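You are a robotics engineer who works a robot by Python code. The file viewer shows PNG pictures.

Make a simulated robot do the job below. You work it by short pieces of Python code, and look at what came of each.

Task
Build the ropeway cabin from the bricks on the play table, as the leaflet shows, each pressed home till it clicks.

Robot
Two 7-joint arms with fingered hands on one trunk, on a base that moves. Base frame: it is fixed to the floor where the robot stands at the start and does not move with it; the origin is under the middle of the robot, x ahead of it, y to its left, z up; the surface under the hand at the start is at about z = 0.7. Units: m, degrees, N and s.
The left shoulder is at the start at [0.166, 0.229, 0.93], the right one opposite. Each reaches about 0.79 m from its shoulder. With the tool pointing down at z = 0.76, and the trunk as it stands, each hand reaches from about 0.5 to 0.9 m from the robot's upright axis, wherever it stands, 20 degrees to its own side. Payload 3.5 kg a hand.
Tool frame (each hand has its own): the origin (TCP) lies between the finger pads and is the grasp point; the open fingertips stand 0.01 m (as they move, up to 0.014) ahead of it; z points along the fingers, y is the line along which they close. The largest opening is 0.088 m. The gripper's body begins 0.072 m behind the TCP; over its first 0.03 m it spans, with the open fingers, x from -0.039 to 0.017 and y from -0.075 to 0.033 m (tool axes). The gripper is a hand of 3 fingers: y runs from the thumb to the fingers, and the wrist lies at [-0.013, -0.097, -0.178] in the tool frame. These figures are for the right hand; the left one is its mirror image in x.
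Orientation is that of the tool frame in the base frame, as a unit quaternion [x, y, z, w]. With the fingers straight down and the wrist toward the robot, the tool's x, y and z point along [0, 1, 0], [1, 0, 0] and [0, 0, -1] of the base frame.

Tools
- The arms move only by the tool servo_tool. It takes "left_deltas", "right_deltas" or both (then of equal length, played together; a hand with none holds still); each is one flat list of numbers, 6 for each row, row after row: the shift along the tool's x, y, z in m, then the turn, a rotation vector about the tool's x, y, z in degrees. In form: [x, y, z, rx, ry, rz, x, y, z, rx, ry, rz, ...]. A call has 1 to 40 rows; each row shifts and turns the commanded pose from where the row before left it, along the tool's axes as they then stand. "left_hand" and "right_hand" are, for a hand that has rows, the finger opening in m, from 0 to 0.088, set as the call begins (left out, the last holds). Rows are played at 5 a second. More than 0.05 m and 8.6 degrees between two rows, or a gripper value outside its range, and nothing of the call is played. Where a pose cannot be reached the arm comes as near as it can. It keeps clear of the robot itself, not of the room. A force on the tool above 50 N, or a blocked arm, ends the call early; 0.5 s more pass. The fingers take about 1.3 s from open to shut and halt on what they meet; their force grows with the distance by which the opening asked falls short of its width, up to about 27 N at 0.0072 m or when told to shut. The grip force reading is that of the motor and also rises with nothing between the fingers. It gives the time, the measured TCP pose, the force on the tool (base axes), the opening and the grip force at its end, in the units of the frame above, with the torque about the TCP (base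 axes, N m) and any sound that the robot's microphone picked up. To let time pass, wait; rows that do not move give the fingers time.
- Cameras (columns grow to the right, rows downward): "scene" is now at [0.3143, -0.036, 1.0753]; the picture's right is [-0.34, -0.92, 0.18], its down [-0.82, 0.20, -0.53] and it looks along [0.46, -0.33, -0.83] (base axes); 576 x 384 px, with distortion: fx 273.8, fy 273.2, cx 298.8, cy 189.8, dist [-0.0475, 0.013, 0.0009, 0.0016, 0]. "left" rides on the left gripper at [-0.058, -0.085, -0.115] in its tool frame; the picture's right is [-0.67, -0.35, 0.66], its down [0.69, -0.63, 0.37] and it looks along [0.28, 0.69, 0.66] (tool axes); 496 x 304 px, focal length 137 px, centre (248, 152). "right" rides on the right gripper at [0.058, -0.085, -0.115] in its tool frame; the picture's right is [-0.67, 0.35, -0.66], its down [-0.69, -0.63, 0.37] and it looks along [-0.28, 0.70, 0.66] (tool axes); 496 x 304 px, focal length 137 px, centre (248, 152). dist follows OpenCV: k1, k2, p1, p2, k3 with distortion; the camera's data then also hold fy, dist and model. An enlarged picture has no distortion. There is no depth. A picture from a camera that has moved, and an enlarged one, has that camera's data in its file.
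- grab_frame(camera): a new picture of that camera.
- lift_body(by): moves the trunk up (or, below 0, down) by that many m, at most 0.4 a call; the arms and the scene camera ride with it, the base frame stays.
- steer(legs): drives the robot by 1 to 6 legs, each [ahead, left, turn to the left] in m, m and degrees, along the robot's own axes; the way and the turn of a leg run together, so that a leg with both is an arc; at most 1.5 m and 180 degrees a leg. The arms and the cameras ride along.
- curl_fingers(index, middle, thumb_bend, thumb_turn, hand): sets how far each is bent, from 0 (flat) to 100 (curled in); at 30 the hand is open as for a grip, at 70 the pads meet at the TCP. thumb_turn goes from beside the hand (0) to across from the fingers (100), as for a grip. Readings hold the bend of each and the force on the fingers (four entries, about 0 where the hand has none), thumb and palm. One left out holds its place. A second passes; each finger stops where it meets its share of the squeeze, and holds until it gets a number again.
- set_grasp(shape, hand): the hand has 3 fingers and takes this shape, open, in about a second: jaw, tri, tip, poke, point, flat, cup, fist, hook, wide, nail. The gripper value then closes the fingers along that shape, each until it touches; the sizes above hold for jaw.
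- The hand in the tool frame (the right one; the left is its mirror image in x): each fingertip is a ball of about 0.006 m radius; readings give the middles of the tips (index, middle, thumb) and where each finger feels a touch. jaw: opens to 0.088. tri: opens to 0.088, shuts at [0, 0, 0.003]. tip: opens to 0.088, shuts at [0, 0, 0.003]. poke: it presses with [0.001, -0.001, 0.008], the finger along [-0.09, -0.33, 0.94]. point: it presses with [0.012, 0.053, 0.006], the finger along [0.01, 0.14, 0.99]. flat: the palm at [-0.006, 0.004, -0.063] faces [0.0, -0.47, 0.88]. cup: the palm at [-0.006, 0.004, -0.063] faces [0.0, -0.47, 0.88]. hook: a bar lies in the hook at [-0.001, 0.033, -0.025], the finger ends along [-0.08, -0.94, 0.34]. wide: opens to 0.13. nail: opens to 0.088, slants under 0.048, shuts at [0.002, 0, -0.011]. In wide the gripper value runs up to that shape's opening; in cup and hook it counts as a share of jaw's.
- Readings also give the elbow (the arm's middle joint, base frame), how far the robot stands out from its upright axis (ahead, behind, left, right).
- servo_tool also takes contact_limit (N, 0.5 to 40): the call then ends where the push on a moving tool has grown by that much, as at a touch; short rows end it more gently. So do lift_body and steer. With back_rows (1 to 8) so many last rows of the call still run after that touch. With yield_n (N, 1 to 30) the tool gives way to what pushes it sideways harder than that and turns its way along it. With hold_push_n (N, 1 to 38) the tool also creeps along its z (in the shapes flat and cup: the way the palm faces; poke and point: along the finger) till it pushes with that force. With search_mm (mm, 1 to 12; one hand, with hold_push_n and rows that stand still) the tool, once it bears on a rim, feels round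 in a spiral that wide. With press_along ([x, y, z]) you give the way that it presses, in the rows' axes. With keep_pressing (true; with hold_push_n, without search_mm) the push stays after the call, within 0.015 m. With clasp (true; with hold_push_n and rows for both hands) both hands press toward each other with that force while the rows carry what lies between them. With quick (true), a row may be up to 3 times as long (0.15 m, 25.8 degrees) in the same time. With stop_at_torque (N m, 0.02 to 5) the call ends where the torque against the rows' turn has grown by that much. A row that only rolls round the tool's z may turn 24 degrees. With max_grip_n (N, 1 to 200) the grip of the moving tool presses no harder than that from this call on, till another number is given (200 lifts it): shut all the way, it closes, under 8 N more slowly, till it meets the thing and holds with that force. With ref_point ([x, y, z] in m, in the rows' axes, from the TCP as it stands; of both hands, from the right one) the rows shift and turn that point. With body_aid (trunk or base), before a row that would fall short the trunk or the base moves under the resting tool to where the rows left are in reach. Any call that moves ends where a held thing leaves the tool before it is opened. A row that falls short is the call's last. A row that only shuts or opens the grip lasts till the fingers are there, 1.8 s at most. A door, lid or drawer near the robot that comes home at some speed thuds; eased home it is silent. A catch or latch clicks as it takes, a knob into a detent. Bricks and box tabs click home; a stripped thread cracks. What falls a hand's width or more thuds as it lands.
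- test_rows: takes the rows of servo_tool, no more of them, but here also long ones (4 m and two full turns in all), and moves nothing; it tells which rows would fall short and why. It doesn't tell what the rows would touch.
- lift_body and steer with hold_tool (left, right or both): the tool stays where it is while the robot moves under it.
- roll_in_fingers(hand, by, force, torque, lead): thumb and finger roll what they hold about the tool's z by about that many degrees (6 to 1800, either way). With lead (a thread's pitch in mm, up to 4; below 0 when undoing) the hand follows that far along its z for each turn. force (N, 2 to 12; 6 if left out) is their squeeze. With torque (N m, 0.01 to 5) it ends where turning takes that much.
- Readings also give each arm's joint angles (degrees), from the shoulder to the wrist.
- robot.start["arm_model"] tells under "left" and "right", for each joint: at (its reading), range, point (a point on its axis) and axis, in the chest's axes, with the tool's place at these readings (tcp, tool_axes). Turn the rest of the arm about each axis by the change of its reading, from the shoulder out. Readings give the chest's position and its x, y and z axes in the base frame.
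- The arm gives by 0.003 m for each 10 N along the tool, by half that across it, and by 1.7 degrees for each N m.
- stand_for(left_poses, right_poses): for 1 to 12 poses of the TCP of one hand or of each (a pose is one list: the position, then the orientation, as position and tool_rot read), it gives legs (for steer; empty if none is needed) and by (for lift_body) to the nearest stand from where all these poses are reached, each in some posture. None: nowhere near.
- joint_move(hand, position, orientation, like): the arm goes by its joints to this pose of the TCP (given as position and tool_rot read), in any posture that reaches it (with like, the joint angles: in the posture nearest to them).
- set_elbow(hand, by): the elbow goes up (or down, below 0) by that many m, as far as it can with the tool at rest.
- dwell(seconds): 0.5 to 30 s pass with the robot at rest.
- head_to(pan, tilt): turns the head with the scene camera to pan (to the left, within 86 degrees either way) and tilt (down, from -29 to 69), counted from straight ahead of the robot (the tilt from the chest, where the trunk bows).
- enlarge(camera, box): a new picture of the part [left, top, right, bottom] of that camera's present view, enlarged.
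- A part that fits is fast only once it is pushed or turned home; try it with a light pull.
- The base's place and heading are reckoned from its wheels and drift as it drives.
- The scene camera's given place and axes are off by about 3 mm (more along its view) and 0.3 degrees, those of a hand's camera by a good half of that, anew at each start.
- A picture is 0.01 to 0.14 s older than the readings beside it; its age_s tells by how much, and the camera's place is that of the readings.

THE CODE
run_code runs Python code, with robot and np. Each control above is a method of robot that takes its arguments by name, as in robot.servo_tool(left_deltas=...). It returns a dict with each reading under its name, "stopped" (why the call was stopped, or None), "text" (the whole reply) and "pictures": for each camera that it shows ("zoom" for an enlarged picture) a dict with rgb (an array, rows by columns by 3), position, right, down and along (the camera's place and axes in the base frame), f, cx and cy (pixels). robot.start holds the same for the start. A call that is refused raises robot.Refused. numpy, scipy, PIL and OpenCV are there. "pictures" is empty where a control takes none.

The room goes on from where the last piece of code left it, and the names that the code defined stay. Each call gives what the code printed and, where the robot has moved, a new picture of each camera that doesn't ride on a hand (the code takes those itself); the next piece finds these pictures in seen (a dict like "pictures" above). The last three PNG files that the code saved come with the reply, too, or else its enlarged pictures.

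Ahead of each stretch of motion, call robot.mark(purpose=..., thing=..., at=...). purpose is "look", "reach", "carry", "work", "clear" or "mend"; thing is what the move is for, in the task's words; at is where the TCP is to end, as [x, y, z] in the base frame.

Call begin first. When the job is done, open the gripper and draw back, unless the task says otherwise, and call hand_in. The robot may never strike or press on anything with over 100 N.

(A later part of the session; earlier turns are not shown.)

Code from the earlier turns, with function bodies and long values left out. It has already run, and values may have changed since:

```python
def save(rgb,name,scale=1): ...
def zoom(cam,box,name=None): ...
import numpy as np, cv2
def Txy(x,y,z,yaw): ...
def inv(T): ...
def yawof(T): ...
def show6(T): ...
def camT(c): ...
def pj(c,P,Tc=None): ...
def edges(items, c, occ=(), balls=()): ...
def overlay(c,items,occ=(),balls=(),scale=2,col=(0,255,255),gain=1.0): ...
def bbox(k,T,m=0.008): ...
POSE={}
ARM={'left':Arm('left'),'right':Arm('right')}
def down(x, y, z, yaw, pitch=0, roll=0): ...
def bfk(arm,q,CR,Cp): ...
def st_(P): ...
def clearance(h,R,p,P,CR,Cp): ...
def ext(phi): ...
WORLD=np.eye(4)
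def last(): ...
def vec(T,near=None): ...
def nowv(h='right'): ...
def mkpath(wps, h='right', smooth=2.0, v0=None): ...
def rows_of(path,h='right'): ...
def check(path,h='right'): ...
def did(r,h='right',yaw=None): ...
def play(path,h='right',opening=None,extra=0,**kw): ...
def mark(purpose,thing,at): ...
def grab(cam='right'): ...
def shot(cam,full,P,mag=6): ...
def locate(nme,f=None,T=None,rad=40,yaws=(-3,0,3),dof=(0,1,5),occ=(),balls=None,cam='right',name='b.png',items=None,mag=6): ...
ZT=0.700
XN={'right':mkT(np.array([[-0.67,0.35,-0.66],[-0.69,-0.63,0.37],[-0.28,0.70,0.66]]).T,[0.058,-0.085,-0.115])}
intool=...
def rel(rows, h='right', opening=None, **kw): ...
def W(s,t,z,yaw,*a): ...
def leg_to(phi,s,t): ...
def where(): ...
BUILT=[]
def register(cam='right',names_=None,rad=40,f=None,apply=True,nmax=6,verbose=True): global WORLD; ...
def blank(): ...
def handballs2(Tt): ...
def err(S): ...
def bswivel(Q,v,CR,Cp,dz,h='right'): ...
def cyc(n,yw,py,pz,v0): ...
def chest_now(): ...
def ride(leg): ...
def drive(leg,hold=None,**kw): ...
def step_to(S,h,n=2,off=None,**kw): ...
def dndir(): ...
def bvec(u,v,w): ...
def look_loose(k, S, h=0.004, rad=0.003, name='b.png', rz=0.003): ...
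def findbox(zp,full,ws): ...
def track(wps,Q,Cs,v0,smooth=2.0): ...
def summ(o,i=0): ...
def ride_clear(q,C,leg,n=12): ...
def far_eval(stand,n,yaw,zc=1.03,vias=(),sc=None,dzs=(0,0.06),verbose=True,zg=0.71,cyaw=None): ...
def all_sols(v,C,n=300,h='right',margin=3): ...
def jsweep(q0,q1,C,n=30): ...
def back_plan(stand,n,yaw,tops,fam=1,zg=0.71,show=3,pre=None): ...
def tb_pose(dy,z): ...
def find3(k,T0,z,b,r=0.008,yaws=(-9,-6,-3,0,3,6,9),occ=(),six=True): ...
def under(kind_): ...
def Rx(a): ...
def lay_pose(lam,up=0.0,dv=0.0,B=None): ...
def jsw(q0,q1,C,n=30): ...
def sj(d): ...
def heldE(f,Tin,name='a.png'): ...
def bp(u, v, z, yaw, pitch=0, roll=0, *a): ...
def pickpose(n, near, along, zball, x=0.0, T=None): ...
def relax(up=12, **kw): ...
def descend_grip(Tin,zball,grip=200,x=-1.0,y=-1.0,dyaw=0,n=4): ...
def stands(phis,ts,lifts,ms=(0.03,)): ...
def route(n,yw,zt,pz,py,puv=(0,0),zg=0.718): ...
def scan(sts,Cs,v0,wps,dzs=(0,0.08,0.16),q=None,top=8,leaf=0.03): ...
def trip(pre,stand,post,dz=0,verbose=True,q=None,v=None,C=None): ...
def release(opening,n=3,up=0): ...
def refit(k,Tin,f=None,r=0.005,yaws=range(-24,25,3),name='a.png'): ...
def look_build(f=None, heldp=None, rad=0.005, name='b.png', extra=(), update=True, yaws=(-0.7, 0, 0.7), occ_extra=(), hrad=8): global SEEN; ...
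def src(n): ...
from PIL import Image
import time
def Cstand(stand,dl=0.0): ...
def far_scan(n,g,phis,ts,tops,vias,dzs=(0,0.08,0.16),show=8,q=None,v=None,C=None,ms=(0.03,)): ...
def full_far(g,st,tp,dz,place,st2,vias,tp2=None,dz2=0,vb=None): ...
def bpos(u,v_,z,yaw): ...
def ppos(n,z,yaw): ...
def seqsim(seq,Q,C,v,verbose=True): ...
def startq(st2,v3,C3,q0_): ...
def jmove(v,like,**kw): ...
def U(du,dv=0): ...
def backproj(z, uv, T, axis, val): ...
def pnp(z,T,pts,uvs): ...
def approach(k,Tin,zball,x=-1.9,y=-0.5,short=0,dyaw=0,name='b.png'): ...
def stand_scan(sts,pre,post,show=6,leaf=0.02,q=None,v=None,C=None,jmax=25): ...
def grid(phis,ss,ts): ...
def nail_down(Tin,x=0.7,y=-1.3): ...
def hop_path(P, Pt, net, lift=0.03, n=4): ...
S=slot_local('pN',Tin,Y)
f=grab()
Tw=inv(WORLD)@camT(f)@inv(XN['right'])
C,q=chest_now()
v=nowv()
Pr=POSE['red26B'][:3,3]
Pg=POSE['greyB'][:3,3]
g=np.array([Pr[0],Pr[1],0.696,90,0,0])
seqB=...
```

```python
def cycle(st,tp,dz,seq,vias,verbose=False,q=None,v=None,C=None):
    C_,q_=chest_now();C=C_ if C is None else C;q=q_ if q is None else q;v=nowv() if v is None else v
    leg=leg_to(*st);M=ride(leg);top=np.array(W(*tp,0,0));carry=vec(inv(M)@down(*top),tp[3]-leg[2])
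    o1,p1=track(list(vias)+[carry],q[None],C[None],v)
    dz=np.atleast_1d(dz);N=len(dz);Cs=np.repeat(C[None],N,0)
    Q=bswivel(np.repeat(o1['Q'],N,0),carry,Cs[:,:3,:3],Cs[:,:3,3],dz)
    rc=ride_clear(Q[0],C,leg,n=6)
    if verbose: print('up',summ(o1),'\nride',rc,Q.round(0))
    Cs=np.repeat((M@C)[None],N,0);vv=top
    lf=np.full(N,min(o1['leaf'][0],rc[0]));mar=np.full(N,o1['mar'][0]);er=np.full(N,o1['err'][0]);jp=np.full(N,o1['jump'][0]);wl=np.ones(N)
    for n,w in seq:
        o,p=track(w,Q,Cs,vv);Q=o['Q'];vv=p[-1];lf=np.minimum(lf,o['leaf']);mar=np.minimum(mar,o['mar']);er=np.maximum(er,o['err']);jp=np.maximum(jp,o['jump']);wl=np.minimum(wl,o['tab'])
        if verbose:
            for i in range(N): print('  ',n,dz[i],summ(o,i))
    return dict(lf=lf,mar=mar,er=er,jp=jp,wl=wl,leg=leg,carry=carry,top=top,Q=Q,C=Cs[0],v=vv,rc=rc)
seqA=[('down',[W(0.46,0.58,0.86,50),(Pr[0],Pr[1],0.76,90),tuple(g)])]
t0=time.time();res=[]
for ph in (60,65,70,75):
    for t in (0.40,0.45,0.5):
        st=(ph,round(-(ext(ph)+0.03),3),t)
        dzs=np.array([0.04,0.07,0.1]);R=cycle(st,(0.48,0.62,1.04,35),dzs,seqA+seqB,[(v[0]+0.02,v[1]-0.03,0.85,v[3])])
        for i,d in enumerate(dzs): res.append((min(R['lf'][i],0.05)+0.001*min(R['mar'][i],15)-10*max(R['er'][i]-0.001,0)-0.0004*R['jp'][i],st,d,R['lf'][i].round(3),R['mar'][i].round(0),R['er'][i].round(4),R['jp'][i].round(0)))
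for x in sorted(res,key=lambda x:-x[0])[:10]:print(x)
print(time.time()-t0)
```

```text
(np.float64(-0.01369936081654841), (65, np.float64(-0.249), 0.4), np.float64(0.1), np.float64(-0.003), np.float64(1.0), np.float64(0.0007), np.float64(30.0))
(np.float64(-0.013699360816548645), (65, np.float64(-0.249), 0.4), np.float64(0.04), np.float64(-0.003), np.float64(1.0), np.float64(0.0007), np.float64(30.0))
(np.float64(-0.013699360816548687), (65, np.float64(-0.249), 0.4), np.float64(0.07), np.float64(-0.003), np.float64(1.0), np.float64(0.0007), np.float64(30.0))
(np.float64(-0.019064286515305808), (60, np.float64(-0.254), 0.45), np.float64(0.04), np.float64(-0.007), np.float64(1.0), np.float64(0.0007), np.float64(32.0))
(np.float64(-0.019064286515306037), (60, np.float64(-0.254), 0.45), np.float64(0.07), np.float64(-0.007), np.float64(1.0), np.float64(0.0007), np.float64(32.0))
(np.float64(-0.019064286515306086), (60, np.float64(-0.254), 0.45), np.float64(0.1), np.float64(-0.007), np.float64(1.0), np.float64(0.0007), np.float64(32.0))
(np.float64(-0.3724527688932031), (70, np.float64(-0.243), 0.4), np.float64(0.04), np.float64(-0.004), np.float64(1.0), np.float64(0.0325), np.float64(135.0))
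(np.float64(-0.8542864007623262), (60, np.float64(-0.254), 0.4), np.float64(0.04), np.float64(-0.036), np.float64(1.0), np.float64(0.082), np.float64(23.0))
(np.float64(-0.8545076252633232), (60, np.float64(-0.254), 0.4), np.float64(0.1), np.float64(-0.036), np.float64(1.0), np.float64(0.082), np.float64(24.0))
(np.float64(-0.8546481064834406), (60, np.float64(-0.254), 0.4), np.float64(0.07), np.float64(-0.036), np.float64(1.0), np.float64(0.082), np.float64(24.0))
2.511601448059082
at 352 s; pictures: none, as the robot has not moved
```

```python
R=cycle((65,-0.249,0.45),(0.48,0.62,1.04,35),[0.0,0.07],seqA+seqB,[(v[0]+0.02,v[1]-0.03,0.85,v[3])],verbose=True);print(R['carry'],st_(R['carry'][:3]),R['leg'])
```

```text
up err 0.000 leaf 0.077 self 0.228 wall 0.163 mar 27 j4 17 jump 8 q [ 64. 120. -57.  94. 116. -63.  42.] elbow z 1.22 
ride [0.165 0.11  0.03 ] [[ 64. 120. -57.  94. 116. -63.  42.]
 [ 17. 134. -30.  91. 138. -41.  24.]]
   down 0.0 err 0.349 leaf 0.050 self 0.245 wall 0.042 mar 1 j4 41 jump 150 q [ -3.  88. -26.  82. 155. -35. -73.] elbow z 1.06
   down 0.07 err 0.350 leaf 0.048 self 0.224 wall 0.042 mar 1 j4 41 jump 153 q [  1.  90. -33.  83. 161. -33. -79.] elbow z 1.07
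   hop 0.0 err 0.000 leaf -0.006 self 0.250 wall 0.051 mar 6 j4 27 jump 14 q [ 33.  74. -37.  41. 149. -64. -61.] elbow z 1.00
   hop 0.07 err 0.000 leaf -0.002 self 0.251 wall 0.051 mar 1 j4 27 jump 14 q [ 35.  75. -42.  41. 153. -63. -63.] elbow z 1.01
   turn 0.0 err 0.001 leaf -0.001 self 0.252 wall 0.062 mar 15 j4 29 jump 27 q [ 49.  86. -73.  79.  64. -54. 112.] elbow z 1.07
   turn 0.07 err 0.001 leaf 0.004 self 0.253 wall 0.062 mar 11 j4 29 jump 29 q [ 55.  87. -83.  79.  64. -51. 114.] elbow z 1.08
   lift 0.0 err 0.000 leaf 0.052 self 0.249 wall 0.064 mar 30 j4 50 jump 12 q [ 67. 117. -60.  91. 112. -64.  47.] elbow z 1.21
   lift 0.07 err 0.000 leaf 0.060 self 0.250 wall 0.064 mar 31 j4 50 jump 13 q [ 77. 116. -68.  91. 111. -65.  48.] elbow z 1.20
[ 0.48765201 -0.59950749  1.04       -4.84607683  0.          0.        ] [ 0.27168962 -0.09280088  1.04      ] [0.2556100995177112, 0.041719324667437135, 39.846076828789414]
at 352 s; pictures: none, as the robot has not moved
```

```python
def backward(st,g,seq,tops,q0=None,C=None,n=300,show=3,pre=()):
    C_,q_=chest_now();C=C_ if C is None else C;q0=q_ if q0 is None else q0
    leg=leg_to(*st);M=ride(leg);C2=M@C
    qq,a,P=all_sols(g,C2,n=n,margin=8);m=(a>0.035)&(qq[:,0]>-30)&(qq[:,0]<130);Q0=qq[m]
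    if not len(Q0): return []
    N=len(Q0);Cs=np.repeat(C2[None],N,0);Q=Q0;vv=g;lf=np.ones(N);mar=lf*99;er=lf*0;jp=lf*0
    for nme,w in seq:
        o,p=track(w,Q,Cs,vv);Q=o['Q'];vv=p[-1];lf=np.minimum(lf,o['leaf']);mar=np.minimum(mar,o['mar']);er=np.maximum(er,o['err']);jp=np.maximum(jp,o['jump'])
    res=[]
    for tp in tops:
        top=np.array(W(*tp,0,0));wps=[(g[0],g[1],0.77,g[3])]+list(pre)+[top];o,p=track(wps,Q0,Cs,g)
        L=np.minimum(lf,o['leaf']);Mn=np.minimum(mar,o['mar']);E=np.maximum(er,o['err']);J=np.maximum(jp,o['jump'])
        sc=np.minimum(L,0.05)+0.001*np.minimum(Mn,15)-10*np.maximum(E-0.001,0)-0.0004*J
        for i in np.argsort(-sc)[:2]:
            js=jsw(q0,o['Q'][i],C);rc=ride_clear(o['Q'][i],C,leg,n=6)
            res.append(dict(sc=sc[i]-max(0,0.03-js['leaf'])-max(0,0.03-rc[0])-0.00005*js['dq'],st=st,tp=tp,top=top,leg=leg,carry=vec(inv(M)@down(*top),tp[3]-leg[2]),q=o['Q'][i],qg=Q0[i],qe=Q[i],txt='leaf %.3f mar %.0f err %.4f jump %.0f'%(L[i],Mn[i],E[i],J[i]),js=js,rc=rc))
    return res
def showb(res,k=5):
    res.sort(key=lambda x:-x['sc'])
    for x in res[:k]: print(round(x['sc'],3),x['st'],x['tp'],x['txt'],'\n    carry',x['q'].round(0),'grasp',x['qg'].round(0),'end',x['qe'].round(0),x['rc'],'\n    ',sj(x['js']))
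t0=time.time();res=[]
for ph,t in ((65,0.45),(70,0.45),(70,0.42),(75,0.42),(65,0.48),(80,0.38)):
    res+=backward((ph,round(-(ext(ph)+0.03),3),t),g,seqB,[(0.46,0.58,1.02,85),(0.46,0.58,1.02,55),(0.48,0.60,1.02,30)],n=200)
showb(res,8);print(time.time()-t0)
```

```text
0.043 (80, np.float64(-0.228), 0.38) (0.46, 0.58, 1.02, 85) leaf 0.061 mar 9 err 0.0005 jump 20 
    carry [ 51. 138. -77.  87. -28.  62.  94.] grasp [  64.  102. -132.   88.   46.   39.   21.] end [104. 131. -94.  96. 106. -72.  53.] [0.178 0.123 0.03 ] 
     leaf 0.072 tab 0.154 self 0.223 zmin 0.808 dip 0.001 dev 0.160 tilt 24.144 dq 155.655 len 0.655
0.042 (80, np.float64(-0.228), 0.38) (0.46, 0.58, 1.02, 85) leaf 0.062 mar 8 err 0.0005 jump 21 
    carry [ 53. 137. -78.  87. -29.  62.  95.] grasp [  66.  102. -134.   88.   47.   40.   20.] end [102. 131. -92.  96. 106. -71.  53.] [0.178 0.123 0.03 ] 
     leaf 0.072 tab 0.154 self 0.223 zmin 0.808 dip 0.000 dev 0.161 tilt 24.634 dq 155.809 len 0.656
0.039 (70, np.float64(-0.243), 0.45) (0.46, 0.58, 1.02, 55) leaf 0.054 mar 5 err 0.0006 jump 22 
    carry [ 55. 138. -70.  99. -49.  44. 143.] grasp [  70.   99. -132.   85.   34.   39.   27.] end [ 129.  126. -111.   94.  104.  -78.   50.] [0.167 0.137 0.03 ] 
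     leaf 0.072 tab 0.155 self 0.222 zmin 0.809 dip 0.000 dev 0.152 tilt 34.911 dq 137.454 len 0.609
0.038 (75, np.float64(-0.235), 0.42) (0.46, 0.58, 1.02, 55) leaf 0.057 mar 1 err 0.0007 jump 16 
    carry [ 32. 146. -67. 100. -13.  36. 122.] grasp [  52.  103. -115.   88.   37.   37.   27.] end [ 130.  131. -110.   96.  102.  -82.   53.] [0.169 0.136 0.03 ] 
     leaf 0.072 tab 0.148 self 0.206 zmin 0.803 dip 0.005 dev 0.137 tilt 20.806 dq 129.486 len 0.612
0.038 (75, np.float64(-0.235), 0.42) (0.46, 0.58, 1.02, 55) leaf 0.056 mar 1 err 0.0007 jump 16 
    carry [ 33. 146. -67. 100. -14.  36. 122.] grasp [  51.  103. -114.   88.   37.   37.   27.] end [ 130.  131. -109.   96.  102.  -82.   53.] [0.169 0.137 0.03 ] 
     leaf 0.072 tab 0.148 self 0.206 zmin 0.804 dip 0.005 dev 0.137 tilt 20.966 dq 129.646 len 0.612
0.037 (70, np.float64(-0.243), 0.45) (0.46, 0.58, 1.02, 85) leaf 0.054 mar 5 err 0.0005 jump 23 
    carry [ 78. 129. -83.  85. -53.  71. 102.] grasp [  70.   99. -132.   85.   34.   39.   27.] end [ 129.  126. -111.   94.  104.  -78.   50.] [0.166 0.123 0.03 ] 
     leaf 0.072 tab 0.155 self 0.225 zmin 0.809 dip 0.000 dev 0.185 tilt 34.659 dq 165.285 len 0.656
0.037 (70, np.float64(-0.243), 0.45) (0.46, 0.58, 1.02, 55) leaf 0.052 mar 1 err 0.0006 jump 18 
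    carry [ 44. 140. -66.  99. -36.  40. 136.] grasp [  61.  100. -121.   86.   30.   37.   31.] end [ 137.  127. -116.   94.  102.  -81.   51.] [0.167 0.137 0.03 ] 
     leaf 0.072 tab 0.155 self 0.217 zmin 0.809 dip 0.000 dev 0.140 tilt 30.467 dq 133.887 len 0.595
0.037 (75, np.float64(-0.235), 0.42) (0.46, 0.58, 1.02, 85) leaf 0.058 mar 1 err 0.0007 jump 15 
    carry [ 50. 135. -73.  86. -29.  64.  92.] grasp [  55.  103. -119.   88.   38.   37.   26.] end [ 131.  131. -110.   96.  102.  -82.   53.] [0.18  0.123 0.03 ] 
     leaf 0.072 tab 0.154 self 0.225 zmin 0.808 dip 0.000 dev 0.156 tilt 25.288 dq 157.759 len 0.635
5.313094139099121
at 352 s; pictures: none, as the robot has not moved
```

```python
print([(a,round(ext(a),3)) for a in (-90,-60,-45,-30,-15,0,15,30,45,60,75,90)])
print({k:v for k,v in last().items() if 'stand' in k or 'out' in k})
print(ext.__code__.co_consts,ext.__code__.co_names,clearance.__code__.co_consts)
C,q=chest_now();Y=yawof(POSE['base'])+90
def reachinfo(C2,gg,n=40):
    qq,a,P=all_sols(tuple(gg)+(0,0)*(len(gg)==4),C2,n=n,margin=8)
    if not len(qq): return '  -  '
    R,p,P,A=bfk(ARM['right'],qq,np.repeat(C2[None,:3,:3],len(qq),0),np.repeat(C2[None,:3,3],len(qq),0));a,b,c=clearance('right',R,p,P,np.repeat(C2[None,:3,:3],len(qq),0),np.repeat(C2[None,:3,3],len(qq),0))
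    m=(qq[:,5]<0)&(b>0.02)
    if not m.any(): return '  x  '
    i=np.where(m)[0][a[m].argmax()];return '%3.0f/%3.0f'%(min(a[i],0.099)*1000,qq[i,3])
def pp(n,z,y): P=POSE[n][:3,3];return (P[0],P[1],z,y)
jobs=[('r26',pp('red26B',0.696,90)),('bl75',pp('blue',0.72,75)),('bl91',pp('blue',0.717,91.6)),('bl165',pp('blue',0.725,165)),('gB106',pp('greyB',0.717,106)),('slB28',pp('slopeB',0.715,28)),('pF',bpos(0,16,80,Y+90)),('b191',bpos(0,0,95,Y+180)),('top',bpos(0,0,160,Y+180))]
print('stand'.ljust(22),[j[0] for j in jobs])
for ph in (60,75,90,105):
    for s in (-0.05,0.05,0.15,0.25):
        st=(ph,s,round(-(ext(ph-90)+0.03),3));C2=ride(leg_to(*st))@C
        print(str((ph,s,float(st[2]))).ljust(22),' '.join(reachinfo(C2,j[1]).rjust(7) for j in jobs))
```

```text
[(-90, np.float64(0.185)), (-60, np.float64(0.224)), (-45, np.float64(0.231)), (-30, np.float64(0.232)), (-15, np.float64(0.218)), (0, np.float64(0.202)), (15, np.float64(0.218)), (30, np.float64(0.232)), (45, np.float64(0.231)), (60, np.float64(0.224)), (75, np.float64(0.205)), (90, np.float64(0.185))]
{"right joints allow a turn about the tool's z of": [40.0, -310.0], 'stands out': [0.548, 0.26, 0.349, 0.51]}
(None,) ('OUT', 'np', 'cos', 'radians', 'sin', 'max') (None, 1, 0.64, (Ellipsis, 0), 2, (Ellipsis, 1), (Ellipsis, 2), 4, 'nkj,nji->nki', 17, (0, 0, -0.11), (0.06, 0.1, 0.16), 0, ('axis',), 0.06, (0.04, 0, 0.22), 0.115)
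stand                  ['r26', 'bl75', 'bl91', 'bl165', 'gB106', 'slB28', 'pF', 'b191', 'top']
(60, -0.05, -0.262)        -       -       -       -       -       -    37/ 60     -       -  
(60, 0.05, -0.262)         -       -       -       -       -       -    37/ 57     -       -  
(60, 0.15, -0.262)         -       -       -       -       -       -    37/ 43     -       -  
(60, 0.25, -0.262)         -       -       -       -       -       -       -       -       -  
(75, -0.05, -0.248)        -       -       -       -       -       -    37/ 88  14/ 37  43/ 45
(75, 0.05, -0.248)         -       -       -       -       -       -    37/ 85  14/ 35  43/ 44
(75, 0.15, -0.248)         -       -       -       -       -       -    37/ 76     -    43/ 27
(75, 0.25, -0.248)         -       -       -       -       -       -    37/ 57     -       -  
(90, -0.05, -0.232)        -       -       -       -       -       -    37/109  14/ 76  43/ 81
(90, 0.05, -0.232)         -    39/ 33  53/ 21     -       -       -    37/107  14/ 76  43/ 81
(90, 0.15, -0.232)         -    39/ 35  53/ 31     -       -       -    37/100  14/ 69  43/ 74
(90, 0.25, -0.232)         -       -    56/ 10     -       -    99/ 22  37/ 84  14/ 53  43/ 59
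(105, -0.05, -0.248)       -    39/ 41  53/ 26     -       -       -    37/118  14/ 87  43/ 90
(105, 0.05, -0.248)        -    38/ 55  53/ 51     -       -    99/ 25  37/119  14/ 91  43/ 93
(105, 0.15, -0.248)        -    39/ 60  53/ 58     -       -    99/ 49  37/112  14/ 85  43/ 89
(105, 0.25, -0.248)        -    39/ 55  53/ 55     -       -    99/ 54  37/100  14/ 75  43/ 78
at 352 s; pictures: none, as the robot has not moved
```

```python
t0=time.time();res=[]
for ph,t in ((50,0.55),(50,0.62),(55,0.5),(55,0.58),(60,0.48),(60,0.55),(65,0.5),(65,0.55),(70,0.47),(75,0.45),(80,0.36),(80,0.42),(85,0.36),(90,0.32)):
    res+=backward((ph,round(-(ext(ph)+0.03),3),t),g,seqB,[(0.46,0.58,1.01,90),(0.46,0.56,1.01,70)],n=200)
seen=set();out=[]
for x in sorted(res,key=lambda x:-x['sc']):
    if x['st'] not in seen: seen.add(x['st']);out.append(x)
showb(out,10);print(time.time()-t0)
```

```text
0.047 (65, np.float64(-0.249), 0.55) (0.46, 0.58, 1.01, 90) leaf 0.051 mar 12 err 0.0006 jump 16 
    carry [ 69. 130. -84.  80. -45.  80.  79.] grasp [  63.  100. -130.   82.   29.   48.   22.] end [114. 131. -99.  96. 111. -72.  38.] [0.176 0.114 0.03 ] 
     leaf 0.072 tab 0.155 self 0.225 zmin 0.809 dip 0.000 dev 0.179 tilt 29.396 dq 173.564 len 0.666
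0.047 (75, np.float64(-0.235), 0.45) (0.46, 0.58, 1.01, 90) leaf 0.062 mar 11 err 0.0007 jump 15 
    carry [ 48. 136. -78.  85. -24.  69.  78.] grasp [  55.  103. -123.   88.   40.   42.   20.] end [ 90. 134. -86.  98. 112. -63.  44.] [0.181 0.114 0.03 ] 
     leaf 0.072 tab 0.151 self 0.225 zmin 0.805 dip 0.003 dev 0.160 tilt 21.512 dq 162.911 len 0.651
0.041 (70, np.float64(-0.243), 0.47) (0.46, 0.56, 1.01, 70) leaf 0.056 mar 7 err 0.0005 jump 20 
    carry [ 62. 138. -81.  93. -38.  55. 110.] grasp [  68.  100. -133.   86.   35.   42.   24.] end [ 119.  129. -103.   96.  106.  -75.   47.] [0.17  0.137 0.03 ] 
     leaf 0.072 tab 0.155 self 0.223 zmin 0.809 dip 0.000 dev 0.162 tilt 28.527 dq 148.801 len 0.640
0.04 (80, np.float64(-0.228), 0.36) (0.46, 0.56, 1.01, 70) leaf 0.057 mar 5 err 0.0006 jump 20 
    carry [ 47. 141. -77.  95. -24.  46. 112.] grasp [  65.  101. -130.   88.   45.   37.   24.] end [ 127.  129. -108.   94.  101.  -82.   57.] [0.174 0.135 0.03 ] 
     leaf 0.072 tab 0.153 self 0.215 zmin 0.808 dip 0.001 dev 0.149 tilt 23.055 dq 139.694 len 0.636
0.037 (65, np.float64(-0.249), 0.5) (0.46, 0.56, 1.01, 70) leaf 0.050 mar 3 err 0.0006 jump 21 
    carry [ 80. 133. -86.  91. -55.  62. 116.] grasp [  72.   97. -134.   83.   29.   42.   27.] end [ 129.  125. -111.   94.  106.  -75.   45.] [0.168 0.137 0.03 ] 
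     leaf 0.072 tab 0.155 self 0.225 zmin 0.809 dip 0.000 dev 0.183 tilt 35.268 dq 155.854 len 0.652
0.028 (60, np.float64(-0.254), 0.55) (0.46, 0.56, 1.01, 70) leaf 0.043 mar 1 err 0.0006 jump 18 
    carry [ 86. 130. -89.  88. -59.  67. 112.] grasp [  70.   96. -131.   80.   22.   45.   29.] end [ 141.  124. -121.   93.  106.  -77.   41.] [0.166 0.137 0.03 ] 
     leaf 0.072 tab 0.155 self 0.225 zmin 0.809 dip 0.000 dev 0.192 tilt 36.376 dq 160.842 len 0.659
0.025 (85, np.float64(-0.222), 0.36) (0.46, 0.58, 1.01, 90) leaf 0.046 mar 1 err 0.0006 jump 29 
    carry [  -5.  146.  -72.   85. -109.  -79.  -89.] grasp [ -28.  102.  -33.   88. -125.  -32. -133.] end [  37.  142.  -66.   95.  -63.   36. -168.] [0.188 0.114 0.03 ] 
     leaf 0.072 tab 0.094 self 0.208 zmin 0.797 dip 0.012 dev 0.176 tilt 140.659 dq 202.592 len 0.774
0.023 (90, np.float64(-0.215), 0.32) (0.46, 0.58, 1.01, 90) leaf 0.044 mar 1 err 0.0011 jump 31 
    carry [-10. 146. -75.  84.  32.  82.  44.] grasp [-25. 103. -41.  88.  48.  35.  25.] end [-48.  80.  74.  91.  99. -93.  62.] [0.187 0.114 0.03 ] 
     leaf 0.072 tab 0.035 self 0.208 zmin 0.694 dip 0.114 dev 0.220 tilt 15.080 dq 175.981 len 0.791
0.019 (60, np.float64(-0.254), 0.48) (0.46, 0.58, 1.01, 90) leaf 0.035 mar 1 err 0.0010 jump 22 
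    carry [ 129.  114. -123.   77.  -68.   81.   98.] grasp [  82.   89. -139.   81.   28.   39.   34.] end [ 148.  112. -135.   89.  106.  -69.   46.] [0.155 0.114 0.03 ] 
     leaf 0.064 tab 0.155 self 0.225 zmin 0.809 dip 0.000 dev 0.219 tilt 38.231 dq 174.642 len 0.661
0.017 (55, np.float64(-0.257), 0.58) (0.46, 0.56, 1.01, 70) leaf 0.031 mar 1 err 0.0005 jump 16 
    carry [ 97. 125. -94.  86. -65.  71. 111.] grasp [  69.   94. -126.   78.   14.   46.   34.] end [ 146.  119. -128.   90.  109.  -73.   37.] [0.164 0.137 0.03 ] 
     leaf 0.072 tab 0.155 self 0.225 zmin 0.809 dip 0.000 dev 0.202 tilt 38.437 dq 165.124 len 0.659
7.3598785400390625
at 352 s; pictures: none, as the robot has not moved
```

```python
st=(72,-0.240,0.48)
v=nowv();up=np.array([v[0]+0.03,v[1]-0.06,0.875,v[3]+8,0,0])
p=mkpath([(v[0]+0.005,v[1]-0.01,0.84,v[3]+2,0,0),up]);s=check(p)
res=backward(st,g,seqB,[(0.46,0.58,1.01,90),(0.46,0.58,1.02,82)],q0=s['Q'][-1],n=400);showb(res,3);B_=res[0]
```

```text
sim: rows 5 ikerr 0.0002 leaf 0.075@0 table/wall 0.163 self 0.226 jointmargin 19(j4) q_end [ 67.  79. -59. 125.  73. -78.  89.] elbow [ 0.257 -0.583  1.088]
test: every row is in reach
0.049 (72, -0.24, 0.48) (0.46, 0.58, 1.01, 90) leaf 0.059 mar 12 err 0.0004 jump 14 
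    carry [ 52. 135. -78.  84. -29.  72.  78.] grasp [  56.  103. -123.   87.   36.   43.   21.] end [ 99. 133. -91.  97. 111. -67.  43.] [0.181 0.114 0.03 ] 
     leaf 0.123 tab 0.221 self 0.228 zmin 0.875 dip 0.000 dev 0.148 tilt 28.213 dq 149.463 len 0.569
0.049 (72, -0.24, 0.48) (0.46, 0.58, 1.01, 90) leaf 0.059 mar 12 err 0.0004 jump 14 
    carry [ 50. 135. -78.  84. -27.  72.  77.] grasp [  54.  103. -121.   87.   35.   43.   22.] end [100. 133. -92.  97. 110. -68.  43.] [0.182 0.114 0.03 ] 
     leaf 0.123 tab 0.221 self 0.227 zmin 0.875 dip 0.000 dev 0.146 tilt 27.587 dq 149.304 len 0.567
0.046 (72, -0.24, 0.48) (0.46, 0.58, 1.02, 82) leaf 0.059 mar 9 err 0.0004 jump 14 
    carry [ 49. 138. -76.  87. -25.  65.  86.] grasp [  56.  103. -123.   87.   36.   43.   21.] end [ 99. 133. -91.  97. 111. -67.  43.] [0.184 0.128 0.03 ] 
     leaf 0.123 tab 0.221 self 0.221 zmin 0.875 dip 0.000 dev 0.143 tilt 26.926 dq 142.900 len 0.564
at 352 s; pictures: scene
```

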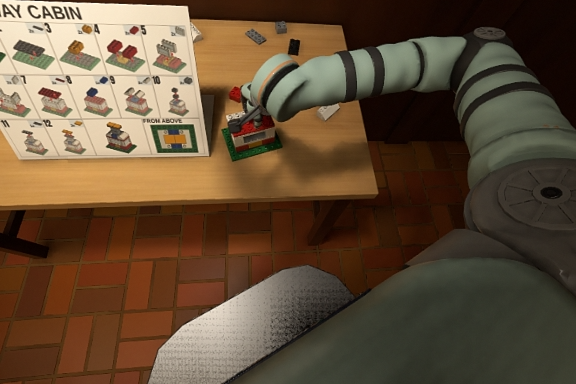

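```python
mark('reach','second red 2x6 plate',g[:3])
r=play(p)
print(B_['carry'])
r=jmove(B_['carry'],B_['q'])
r=did(robot.set_grasp(shape='nail',hand='right'),'right')
T_=trip(None,st,[(Pr[0],Pr[1],0.77,90),tuple(g)])
```

```text
t=353.5 stop=None | tcp [ 420.6 -260.4  874. ] ypr [21.85  0.25 -0.03] | F [0.6, 0.3, 0.2] M [-0.03, -0.03, 0.0] | open 0.0212 grip 0.0 ff [0.0, 0.1, 0.0, 0.1, 0.0, 0.0]
   q [66.2, 79.0, -58.8, 125.0, 72.9, -78.2, 89.5] elbow [0.2587, -0.5886, 1.0872] clear [0.122, 0.22, 0.247] chest [-0.1055, -0.1902, 1.0971] tips [[0.0046, 0.016, 0.0023], [-0.0089, 0.0162, 0.0032], [-0.0001, -0.0163, 0.0027]]
   * right joints allow a turn about the tool's z of : [60.0, -140.0]
[ 0.35969602 -0.69151535  1.01       43.15392317  0.          0.        ]
t=356.5 stop=None | tcp [ 361.6 -691.9 1008.7] ypr [42.94 -0.06  0.15] | F [-0.5, -0.9, -0.5] M [-0.02, -0.03, -0.01] | open 0.0212 grip 0.0 ff [0.1, 0.0, 0.0, 0.0, 0.0, 0.1]
   q [49.0, 135.3, -77.4, 83.9, -25.9, 71.1, 76.7] elbow [0.0519, -0.6434, 1.2674] clear [0.517, 0.439, 0.227] chest [-0.1068, -0.1928, 1.0965] tips [[0.0046, 0.016, 0.0023], [-0.0089, 0.0162, 0.0032], [-0.0001, -0.0163, 0.0027]]
t=357.4 stop=None | tcp [ 361.7 -691.6 1008.5] ypr [42.94 -0.17  0.2 ] | F [0.5, 1.2, -0.5] M [-0.02, -0.03, 0.0] | open 0.0799 grip 0.1 ff [0.0, 0.0, 0.0, 0.0, 0.0, 0.0]
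   q [49.0, 135.3, -77.4, 83.9, -25.8, 71.0, 76.7] elbow [0.0539, -0.6434, 1.2663] clear [0.517, 0.439, 0.227] chest [-0.107, -0.1929, 1.0965] tips [[0.0005, 0.0488, 0.0022], [-0.0078, -0.0024, -0.0375], [-0.0002, -0.0484, 0.002]]
(72, -0.24, 0.48) [2.8900e-01 4.0000e-02 4.6846e+01] 
   
  ride [0.18  0.113 0.03 ] to [0.461 0.582 1.008] 90.0 
  post err 0.000 leaf 0.073 self 0.227 wall 0.042 mar 12 j4 47 jump 14 q [  63.  103. -132.   87.   37.   44.   19.] elbow z 1.14 [ True]
at 357 s; pictures: scene
```

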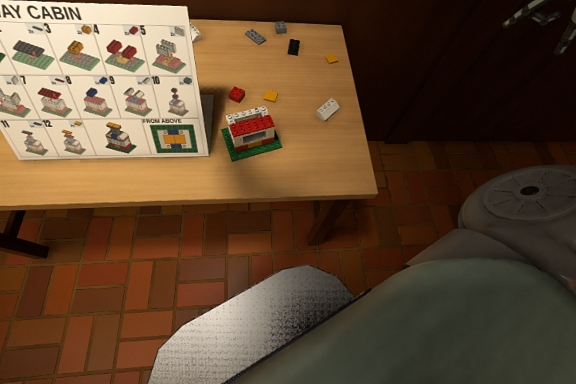

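```python
zs=zoom('scene',(210,95,300,165));save(zs['rgb'],'c.png')
r=drive(T_['leg']);f=grab();register(f=f);Image.fromarray(f['rgb']).resize((992,608),Image.BICUBIC).save('a.png')
print(where())
```

```text
t=362.7 stop=None | tcp [ 750.7   46.5 1009.3] ypr [89.35 -0.23  0.23] | F [0.2, -0.7, 0.3] M [-0.01, 0.04, 0.01] | open 0.0767 grip 0.0 ff [0.1, 0.0, 0.0, 0.0, 0.0, 0.0]
   q [49.0, 135.3, -77.5, 83.9, -25.8, 71.1, 76.7] elbow [0.4977, -0.1426, 1.2679] clear [0.182, 0.114, 0.227] chest [0.0602, 0.0514, 1.0966] tips [[0.0011, 0.0501, 0.0023], [-0.0076, -0.0038, -0.0396], [0.0002, -0.0499, 0.001]]
   stand [71.954 -0.235  0.485]
reg [('blue', 0.96, 0.95, [2.0, 2.0], -0.1), ('red26B', 0.93, 0.92, [2.9, 2.8], -0.02), ('slopeB', 0.9, 0.97, [0.9, 1.9], -0.42), ('greyB', 0.88, 0.92, [1.3, 1.2], -0.21)]
shift mm [1.7 1.9] yaw -0.2 resid 1.1
[72.151 -0.237  0.48 ]
at 363 s; pictures: scene, c.png, a.png
```

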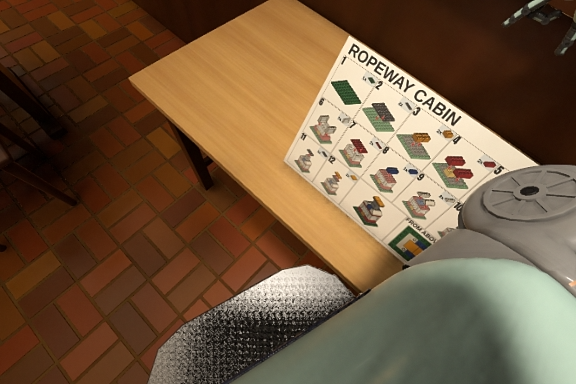

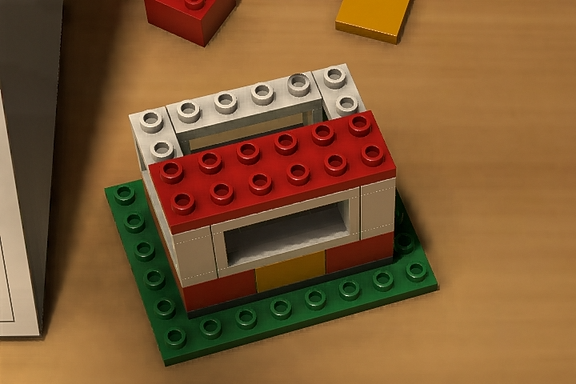

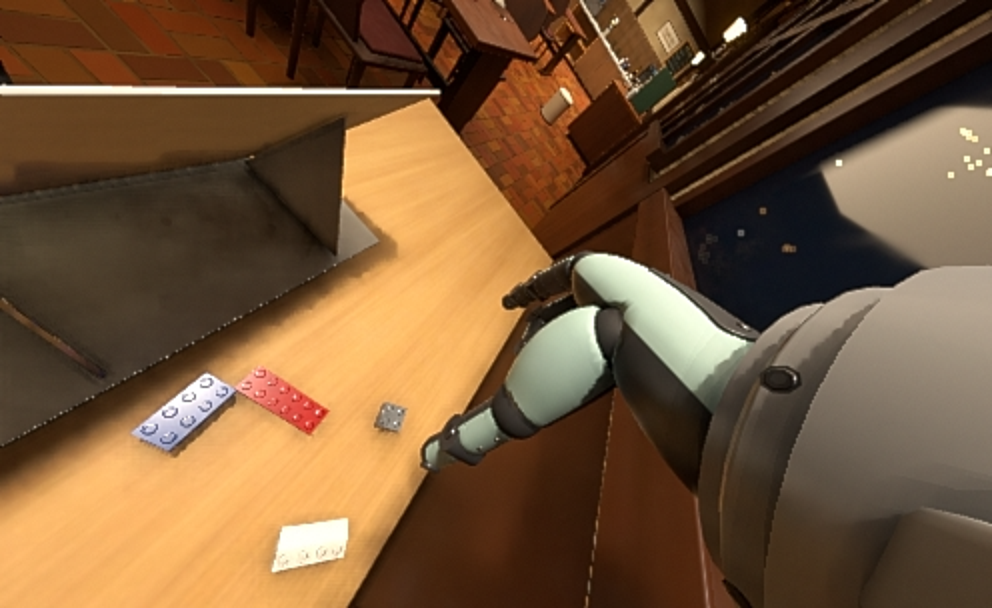

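```python
p=mkpath([(Pr[0],Pr[1],0.80,90),(Pr[0],Pr[1],0.775,90)]);s=check(p)
r=play(p,opening=0.042)
f=grab();T,z=locate('red26B',f);Tg,zg=locate('greyB',f,name='a.png');Tb,zb=locate('blue',f,name=None)
```

```text
sim: rows 8 ikerr 0.0001 leaf 0.087@5 table/wall 0.117 self 0.227 jointmargin 12(j2) q_end [  65.  118. -119.   96.   10.   39.   45.] elbow [ 0.553 -0.127  1.189]
test: every row is in reach
t=368.0 stop=None | tcp [694.   29.1 776.3] ypr [90.01  0.11  0.12] | F [-0.7, 0.0, 0.4] M [0.05, -0.02, -0.03] | open 0.0429 grip 0.1 ff [0.0, 0.0, 0.1, 0.0, 0.1, 0.0]
   q [59.4, 118.2, -114.5, 96.1, 12.0, 38.9, 43.7] elbow [0.5516, -0.1217, 1.1926] clear [0.094, 0.122, 0.251] chest [0.0602, 0.0513, 1.0966] tips [[0.0014, 0.026, -0.0102], [-0.0076, -0.0038, -0.0396], [0.0005, -0.0277, -0.0117]]
   * right joints allow a turn about the tool's z of : [40.0, -260.0]
red26B score 0.92 xyz(mm) [694.86  29.11 700.  ] ypr [-179.78    0.      0.  ] shift [1.6 0.6 0. ] frac 0.91 rms 0.63 
   6dof xyz(mm) [694.65  28.37 701.42] ypr [-179.95    0.44    0.97] sd [0.08 0.13 0.29 0.33 0.34 0.16] 0.47
Traceback (most recent call last):
  File "code301", line 4, in <module>
    f=grab();T,z=locate('red26B',f);Tg,zg=locate('greyB',f,name='a.png');Tb,zb=locate('blue',f,name=None)
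                                          ~~~~~~^^^^^^^^^^^^^^^^^^^^^^^^
  File "code25", line 12, in locate
    M6,i6=fit([(k,T1)],[z],dof=range(6),occ=occ,balls=b,rngs=(3,2.5,2));T6=M6@T1
          ~~~^^^^^^^^^^^^^^^^^^^^^^^^^^^^^^^^^^^^^^^^^^^^^^^^^^^^^^^^^^
ValueError: need at least one array to concatenate
at 368 s; pictures: scene, b.png
```

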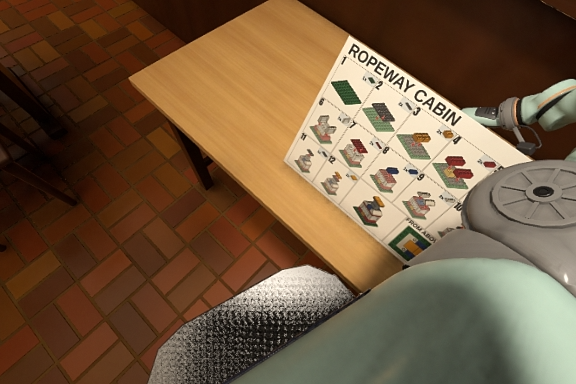

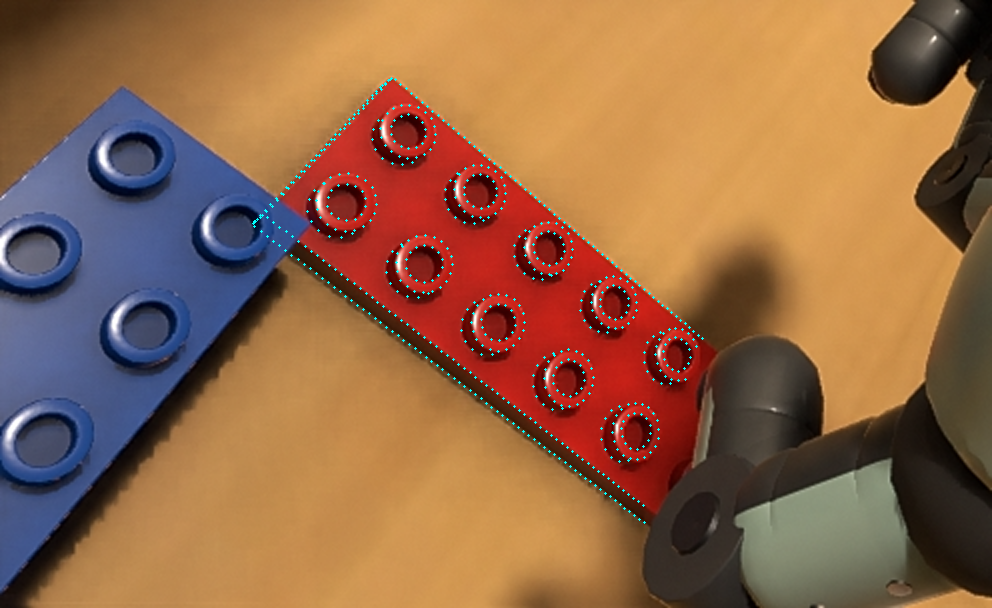

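```python
POSE['red26B']=T
P=T;yw=yawof(P)+180+90;yw=(yw+180)%360-180;print(yw)
tw=down(P[0,3],P[1,3],0.711,yw);tw[:3,3]-=tw[:3,:3]@[0.0007,-0.0013,0]
Tc=inv(WORLD)@camT(f)@inv(XN['right']);tv=vec(tw,yw);tv[:3]+=nowv()[:3]-Tc[:3,3]
p=mkpath([tv]);r=play(p)
f=grab();T,z=locate('red26B',f,rad=15);Tin=intool(T,z);print(show6(Tin))
ped=Txy(POSE['greyB'][0,3]+0.0005,POSE['greyB'][1,3],0.7,yawof(T))
v=nowv();p=mkpath([(v[0],v[1],0.735,v[3]),(ped[0,3],ped[1,3],0.735,v[3]),(ped[0,3],ped[1,3],0.722,v[3]),(ped[0,3],ped[1,3],0.765,v[3]),(ped[0,3],ped[1,3],0.765,0),(ped[0,3],ped[1,3],0.72,0)]);check(p);
```

```text
90.22184162168116
t=369.3 stop=None | tcp [697.5  31.9 706.9] ypr [90.01  0.11  0.12] | F [-0.3, 0.1, -0.5] M [0.01, 0.0, 0.0] | open 0.0429 grip 0.1 ff [0.0, 0.1, 0.0, 0.0, 0.0, 0.1]
   q [55.4, 104.9, -120.0, 87.7, 31.5, 41.8, 25.7] elbow [0.5819, -0.0856, 1.1455] clear [0.079, 0.053, 0.259] chest [0.0601, 0.0513, 1.0966] tips [[0.0014, 0.026, -0.0102], [-0.0076, -0.0038, -0.0396], [0.0005, -0.0277, -0.0117]]
   * right joints allow a turn about the tool's z of : [30.0, -250.0]
red26B score 0.84 xyz(mm) [694.06  29.49 700.  ] ypr [-179.79    0.      0.  ] shift [-0.8  0.4  0. ] frac 0.87 rms 0.67 
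   6dof xyz(mm) [693.77  28.4  701.49] ypr [-180.      0.29    0.69] sd [0.08 0.19 0.26 0.3  0.3  0.21] 0.49
xyz(mm) [ 1.54 -1.73  9.71] ypr [-1.2000e-01  3.0000e-02  1.7999e+02]
sim: rows 19 ikerr 0.0002 leaf 0.071@4 table/wall 0.057 self 0.254 jointmargin 19(j3) q_end [  78.   97. -127.   88.   47.  -32.  132.] elbow [ 0.597 -0.039  1.137]
test: every row is in reach
at 369 s; pictures: scene, b.png
```

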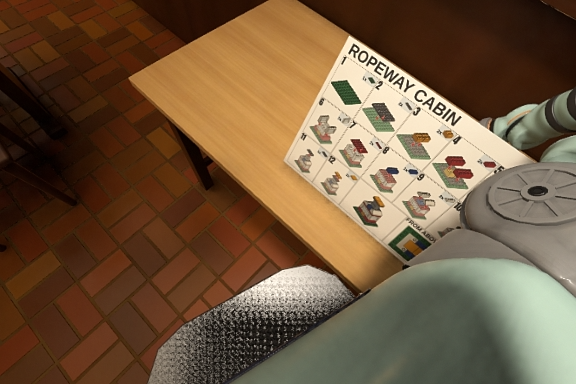

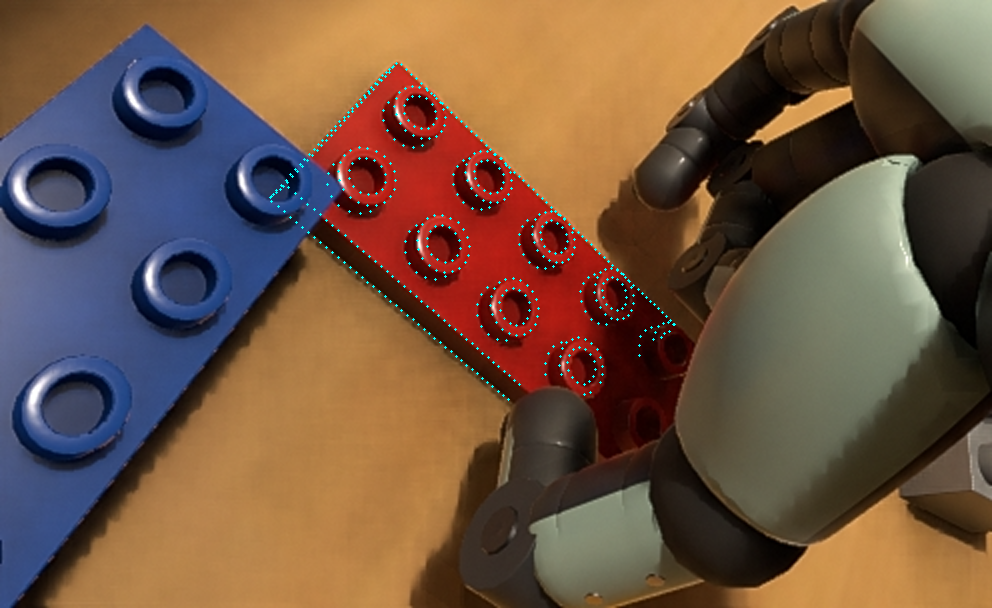

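```python
Tin2=Tin.copy();Tin2[2,3]-=0.0008
r=nail_down(Tin2)
hp=hop_path(T,ped,0.027,lift=0.041)
hp[0][0]+=0.005;hp[0][1]+=0.002;hp[1][0]+=0.005;hp[1][2]+=0.003
print(np.round(hp,3));R_hop=rows_of(hp,'right');print(np.round(np.array(R_hop).reshape(-1,6),3))
print(robot.test_rows(right_deltas=[float(x) for x in np.ravel(R_hop)])['text'][:200])
```

```text
t=369.9 stop=None | tcp [695.3  31.3 697.9] ypr [90.12  0.11  0.12] | F [0.2, 0.8, -0.6] M [-0.03, 0.0, -0.02] | open 0.0429 grip 0.1 ff [0.0, 0.0, 0.0, 0.0, 0.0, 0.0]
   q [53.9, 103.3, -119.8, 86.8, 33.9, 42.3, 23.3] elbow [0.5835, -0.0837, 1.1382] clear [0.074, 0.044, 0.259] chest [0.0604, 0.0515, 1.0966] tips [[0.0014, 0.026, -0.0102], [-0.0076, -0.0038, -0.0396], [0.0005, -0.0277, -0.0117]]
   * right joints allow a turn about the tool's z of : [70.0, -240.0]
t=371.1 stop=stopped in row 4 (right hand): the force on the tool changed by as much as was asked; the commanded pose now lies on the row's line, as far along as the tool got | tcp [695.7  30.5 696.2] ypr [90.01  0.11  0.12] | F [0.4, 0.0, 0.5] M [0.01, 0.06, -0.02] | open 0.0426 grip 0.0 ff [0.4, 0.0, 0.0, 0.1, 0.1, 0.0]
   q [53.5, 102.8, -119.7, 86.3, 34.4, 42.5, 22.9] elbow [0.5834, -0.0807, 1.1353] clear [0.074, 0.042, 0.26] chest [0.0603, 0.0514, 1.0966] tips [[0.0014, 0.026, -0.0102], [-0.0076, -0.0038, -0.0396], [-0.0006, -0.0282, -0.0122]]
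   * right_touch : [[0.0036, 0.0244, -0.0037], None, None]
   * right joints allow a turn about the tool's z of : [70.0, -240.0]
   * stopped in row 4 (right hand) : the force on the tool changed by as much as was asked; the commanded pose now lies on the row's line, as far along as the tool got
[[7.0100e-01 3.2000e-02 7.0600e-01 9.0009e+01 1.1400e-01 1.1500e-01]
 [7.0800e-01 3.3000e-02 7.2300e-01 9.0009e+01 1.1400e-01 1.1500e-01]
 [7.3800e-01 4.8000e-02 7.3700e-01 9.0009e+01 1.1400e-01 1.1500e-01]
 [7.7300e-01 6.2000e-02 7.3700e-01 9.0009e+01 1.1400e-01 1.1500e-01]
 [8.0800e-01 7.7000e-02 7.3300e-01 9.0009e+01 1.1400e-01 1.1500e-01]
 [8.1500e-01 8.0000e-02 7.2600e-01 9.0009e+01 1.1400e-01 1.1500e-01]
 [8.1500e-01 8.0000e-02 7.2300e-01 9.0009e+01 1.1400e-01 1.1500e-01]]
[[-0.005  0.002 -0.01  -0.    -0.    -0.   ]
 [-0.007  0.001 -0.017  0.     0.     0.   ]
 [-0.03   0.014 -0.014 -0.     0.    -0.   ]
 [-0.035  0.014 -0.     0.     0.     0.   ]
 [-0.035  0.014  0.004 -0.     0.    -0.   ]
 [-0.007  0.003  0.007  0.     0.     0.   ]
 [-0.     0.     0.003  0.     0.     0.   ]]
every row is in reach
right fingertips at the last pose, as now bent (base frame): [[0.81, 0.112, 0.735], [0.82, 0.082, 0.763], [0.812, 0.057, 0.736]]
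at 371 s; pictures: scene
```

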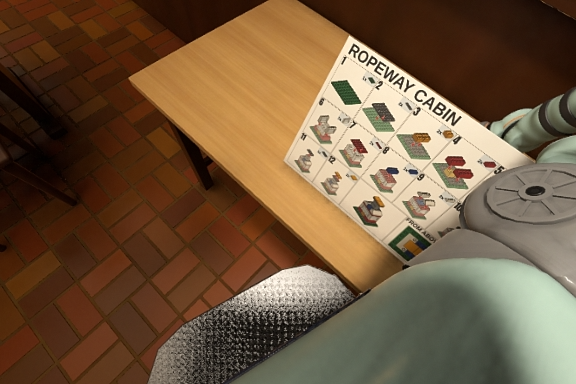

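```python
r=rel([(0,0,0)]*3,opening=0.0,max_grip_n=4,hold_push_n=3)
ff=last()['right_finger forces']
if ff[0]>2 and ff[4]>2 and 0.022<last()['right_opening']<0.031:
    mark('carry','second red 2x6 plate',hp[-1][:3])
    R2=np.array(R_hop).reshape(-1,6).copy();R2[0,2]-=0.001
    r=did(robot.servo_tool(right_deltas=[float(x) for x in R2.ravel()]),'right')
f=grab();Image.fromarray(f['rgb']).resize((992,608),Image.BICUBIC).save('a.png')
```

```text
t=373.1 stop=None | tcp [695.   31.4 694.8] ypr [90.01  0.11  0.12] | F [0.2, -1.6, 3.3] M [-0.03, 0.03, -0.02] | open 0.0275 grip 3.9 ff [5.9, 0.0, 0.0, 0.1, 5.9, 0.0]
   q [53.4, 102.6, -119.6, 86.2, 34.5, 42.5, 22.8] elbow [0.5825, -0.0847, 1.1353] clear [0.073, 0.041, 0.26] chest [0.0599, 0.0513, 1.0966] tips [[0.0005, 0.018, -0.0114], [-0.0079, -0.0026, -0.0445], [0.0012, -0.0216, -0.0111]]
   * left_mean force : [-0.01, 0.17, 0.24]
   * right_mean force : [0.75, -1.08, 4.19]
   * right_touch : [[0.002, 0.0146, -0.0099], None, [-0.0004, -0.0171, -0.0105]]
   * right joints allow a turn about the tool's z of : [70.0, -240.0]
t=374.8 stop=None | tcp [814.6  82.2 724.3] ypr [90.12 -0.11 -0.12] | F [0.7, -0.6, 0.0] M [0.0, 0.0, 0.02] | open 0.0265 grip 4.3 ff [4.7, 0.0, 0.0, 0.0, 3.1, 0.0]
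   q [55.3, 88.6, -116.7, 48.1, 11.8, 62.6, 46.8] elbow [0.5997, -0.0277, 1.0822] clear [0.053, 0.054, 0.258] chest [0.0605, 0.0516, 1.0966] tips [[0.0026, 0.0182, -0.0113], [-0.0073, -0.0032, -0.045], [0.0014, -0.0212, -0.0105]]
   * right_touch : [[-0.0015, 0.0136, -0.0057], None, [-0.001, -0.0171, -0.0043]]
   * right joints allow a turn about the tool's z of : [40.0, -20.0]
at 375 s; pictures: scene, a.png
```

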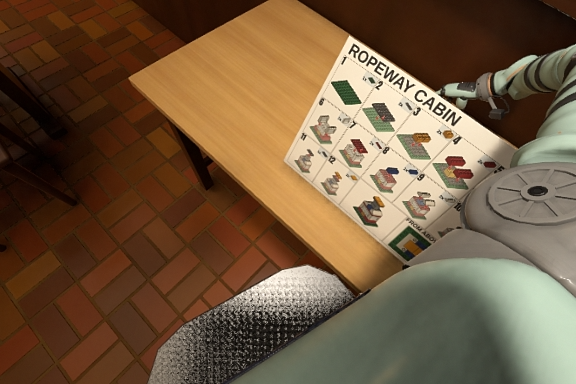

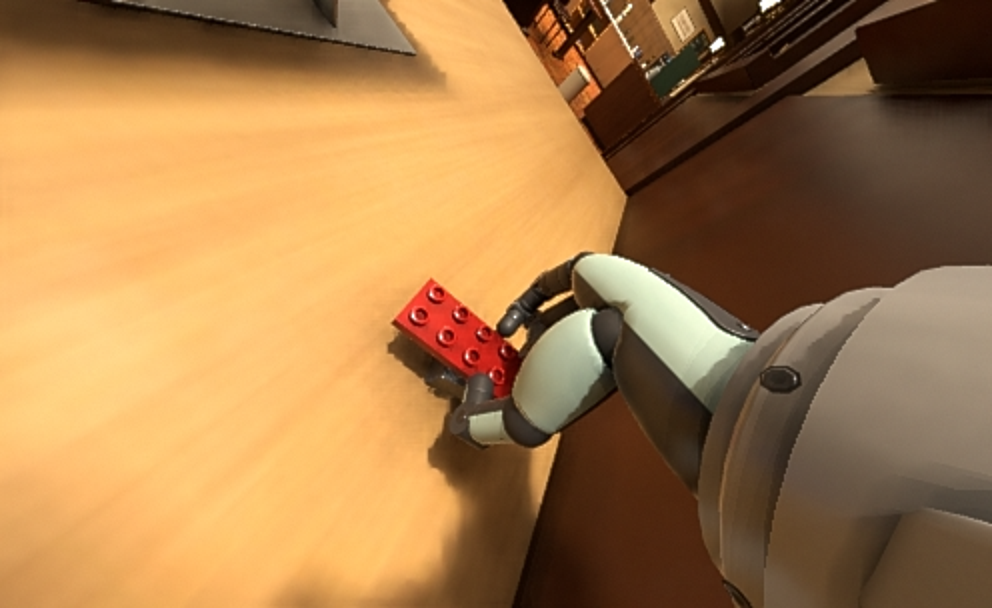

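```python
Tw=inv(WORLD)@camT(f)@inv(XN['right']);b=handballs2(Tw)
T0=ped@Txy(0,0,0.024,0)
z=shot('right',f,bbox('p26',T0,0.012))
T=find3('p26',T0,z,b,r=0.006,yaws=(-6,-3,0,3,6))
o=overlay(z,[('p26',T)],(),b,gain=1.4)['rgb']
P,D,L=edges([('b22',POSE['greyB'])],z,[('p26',T)],b)
for u in (pj(z,P)+.5)*2-.5: cv2.circle(o,(int(round(u[0])),int(round(u[1]))),1,(255,0,255),-1)
save(o,'b.png');print(show6(POSE['greyB']))
```

```text
p26 sc 0.88 xyz(mm) [812.91  80.42 724.  ] ypr [-175.76    0.      0.  ] frac 0.77 rms 0.85
    6dof xyz(mm) [813.75  79.47 725.75] ypr [-179.48    5.86   -0.95] rms 0.41
xyz(mm) [812.59  78.81 700.  ] ypr [16.08  0.    0.  ]
at 375 s; pictures: b.png
```

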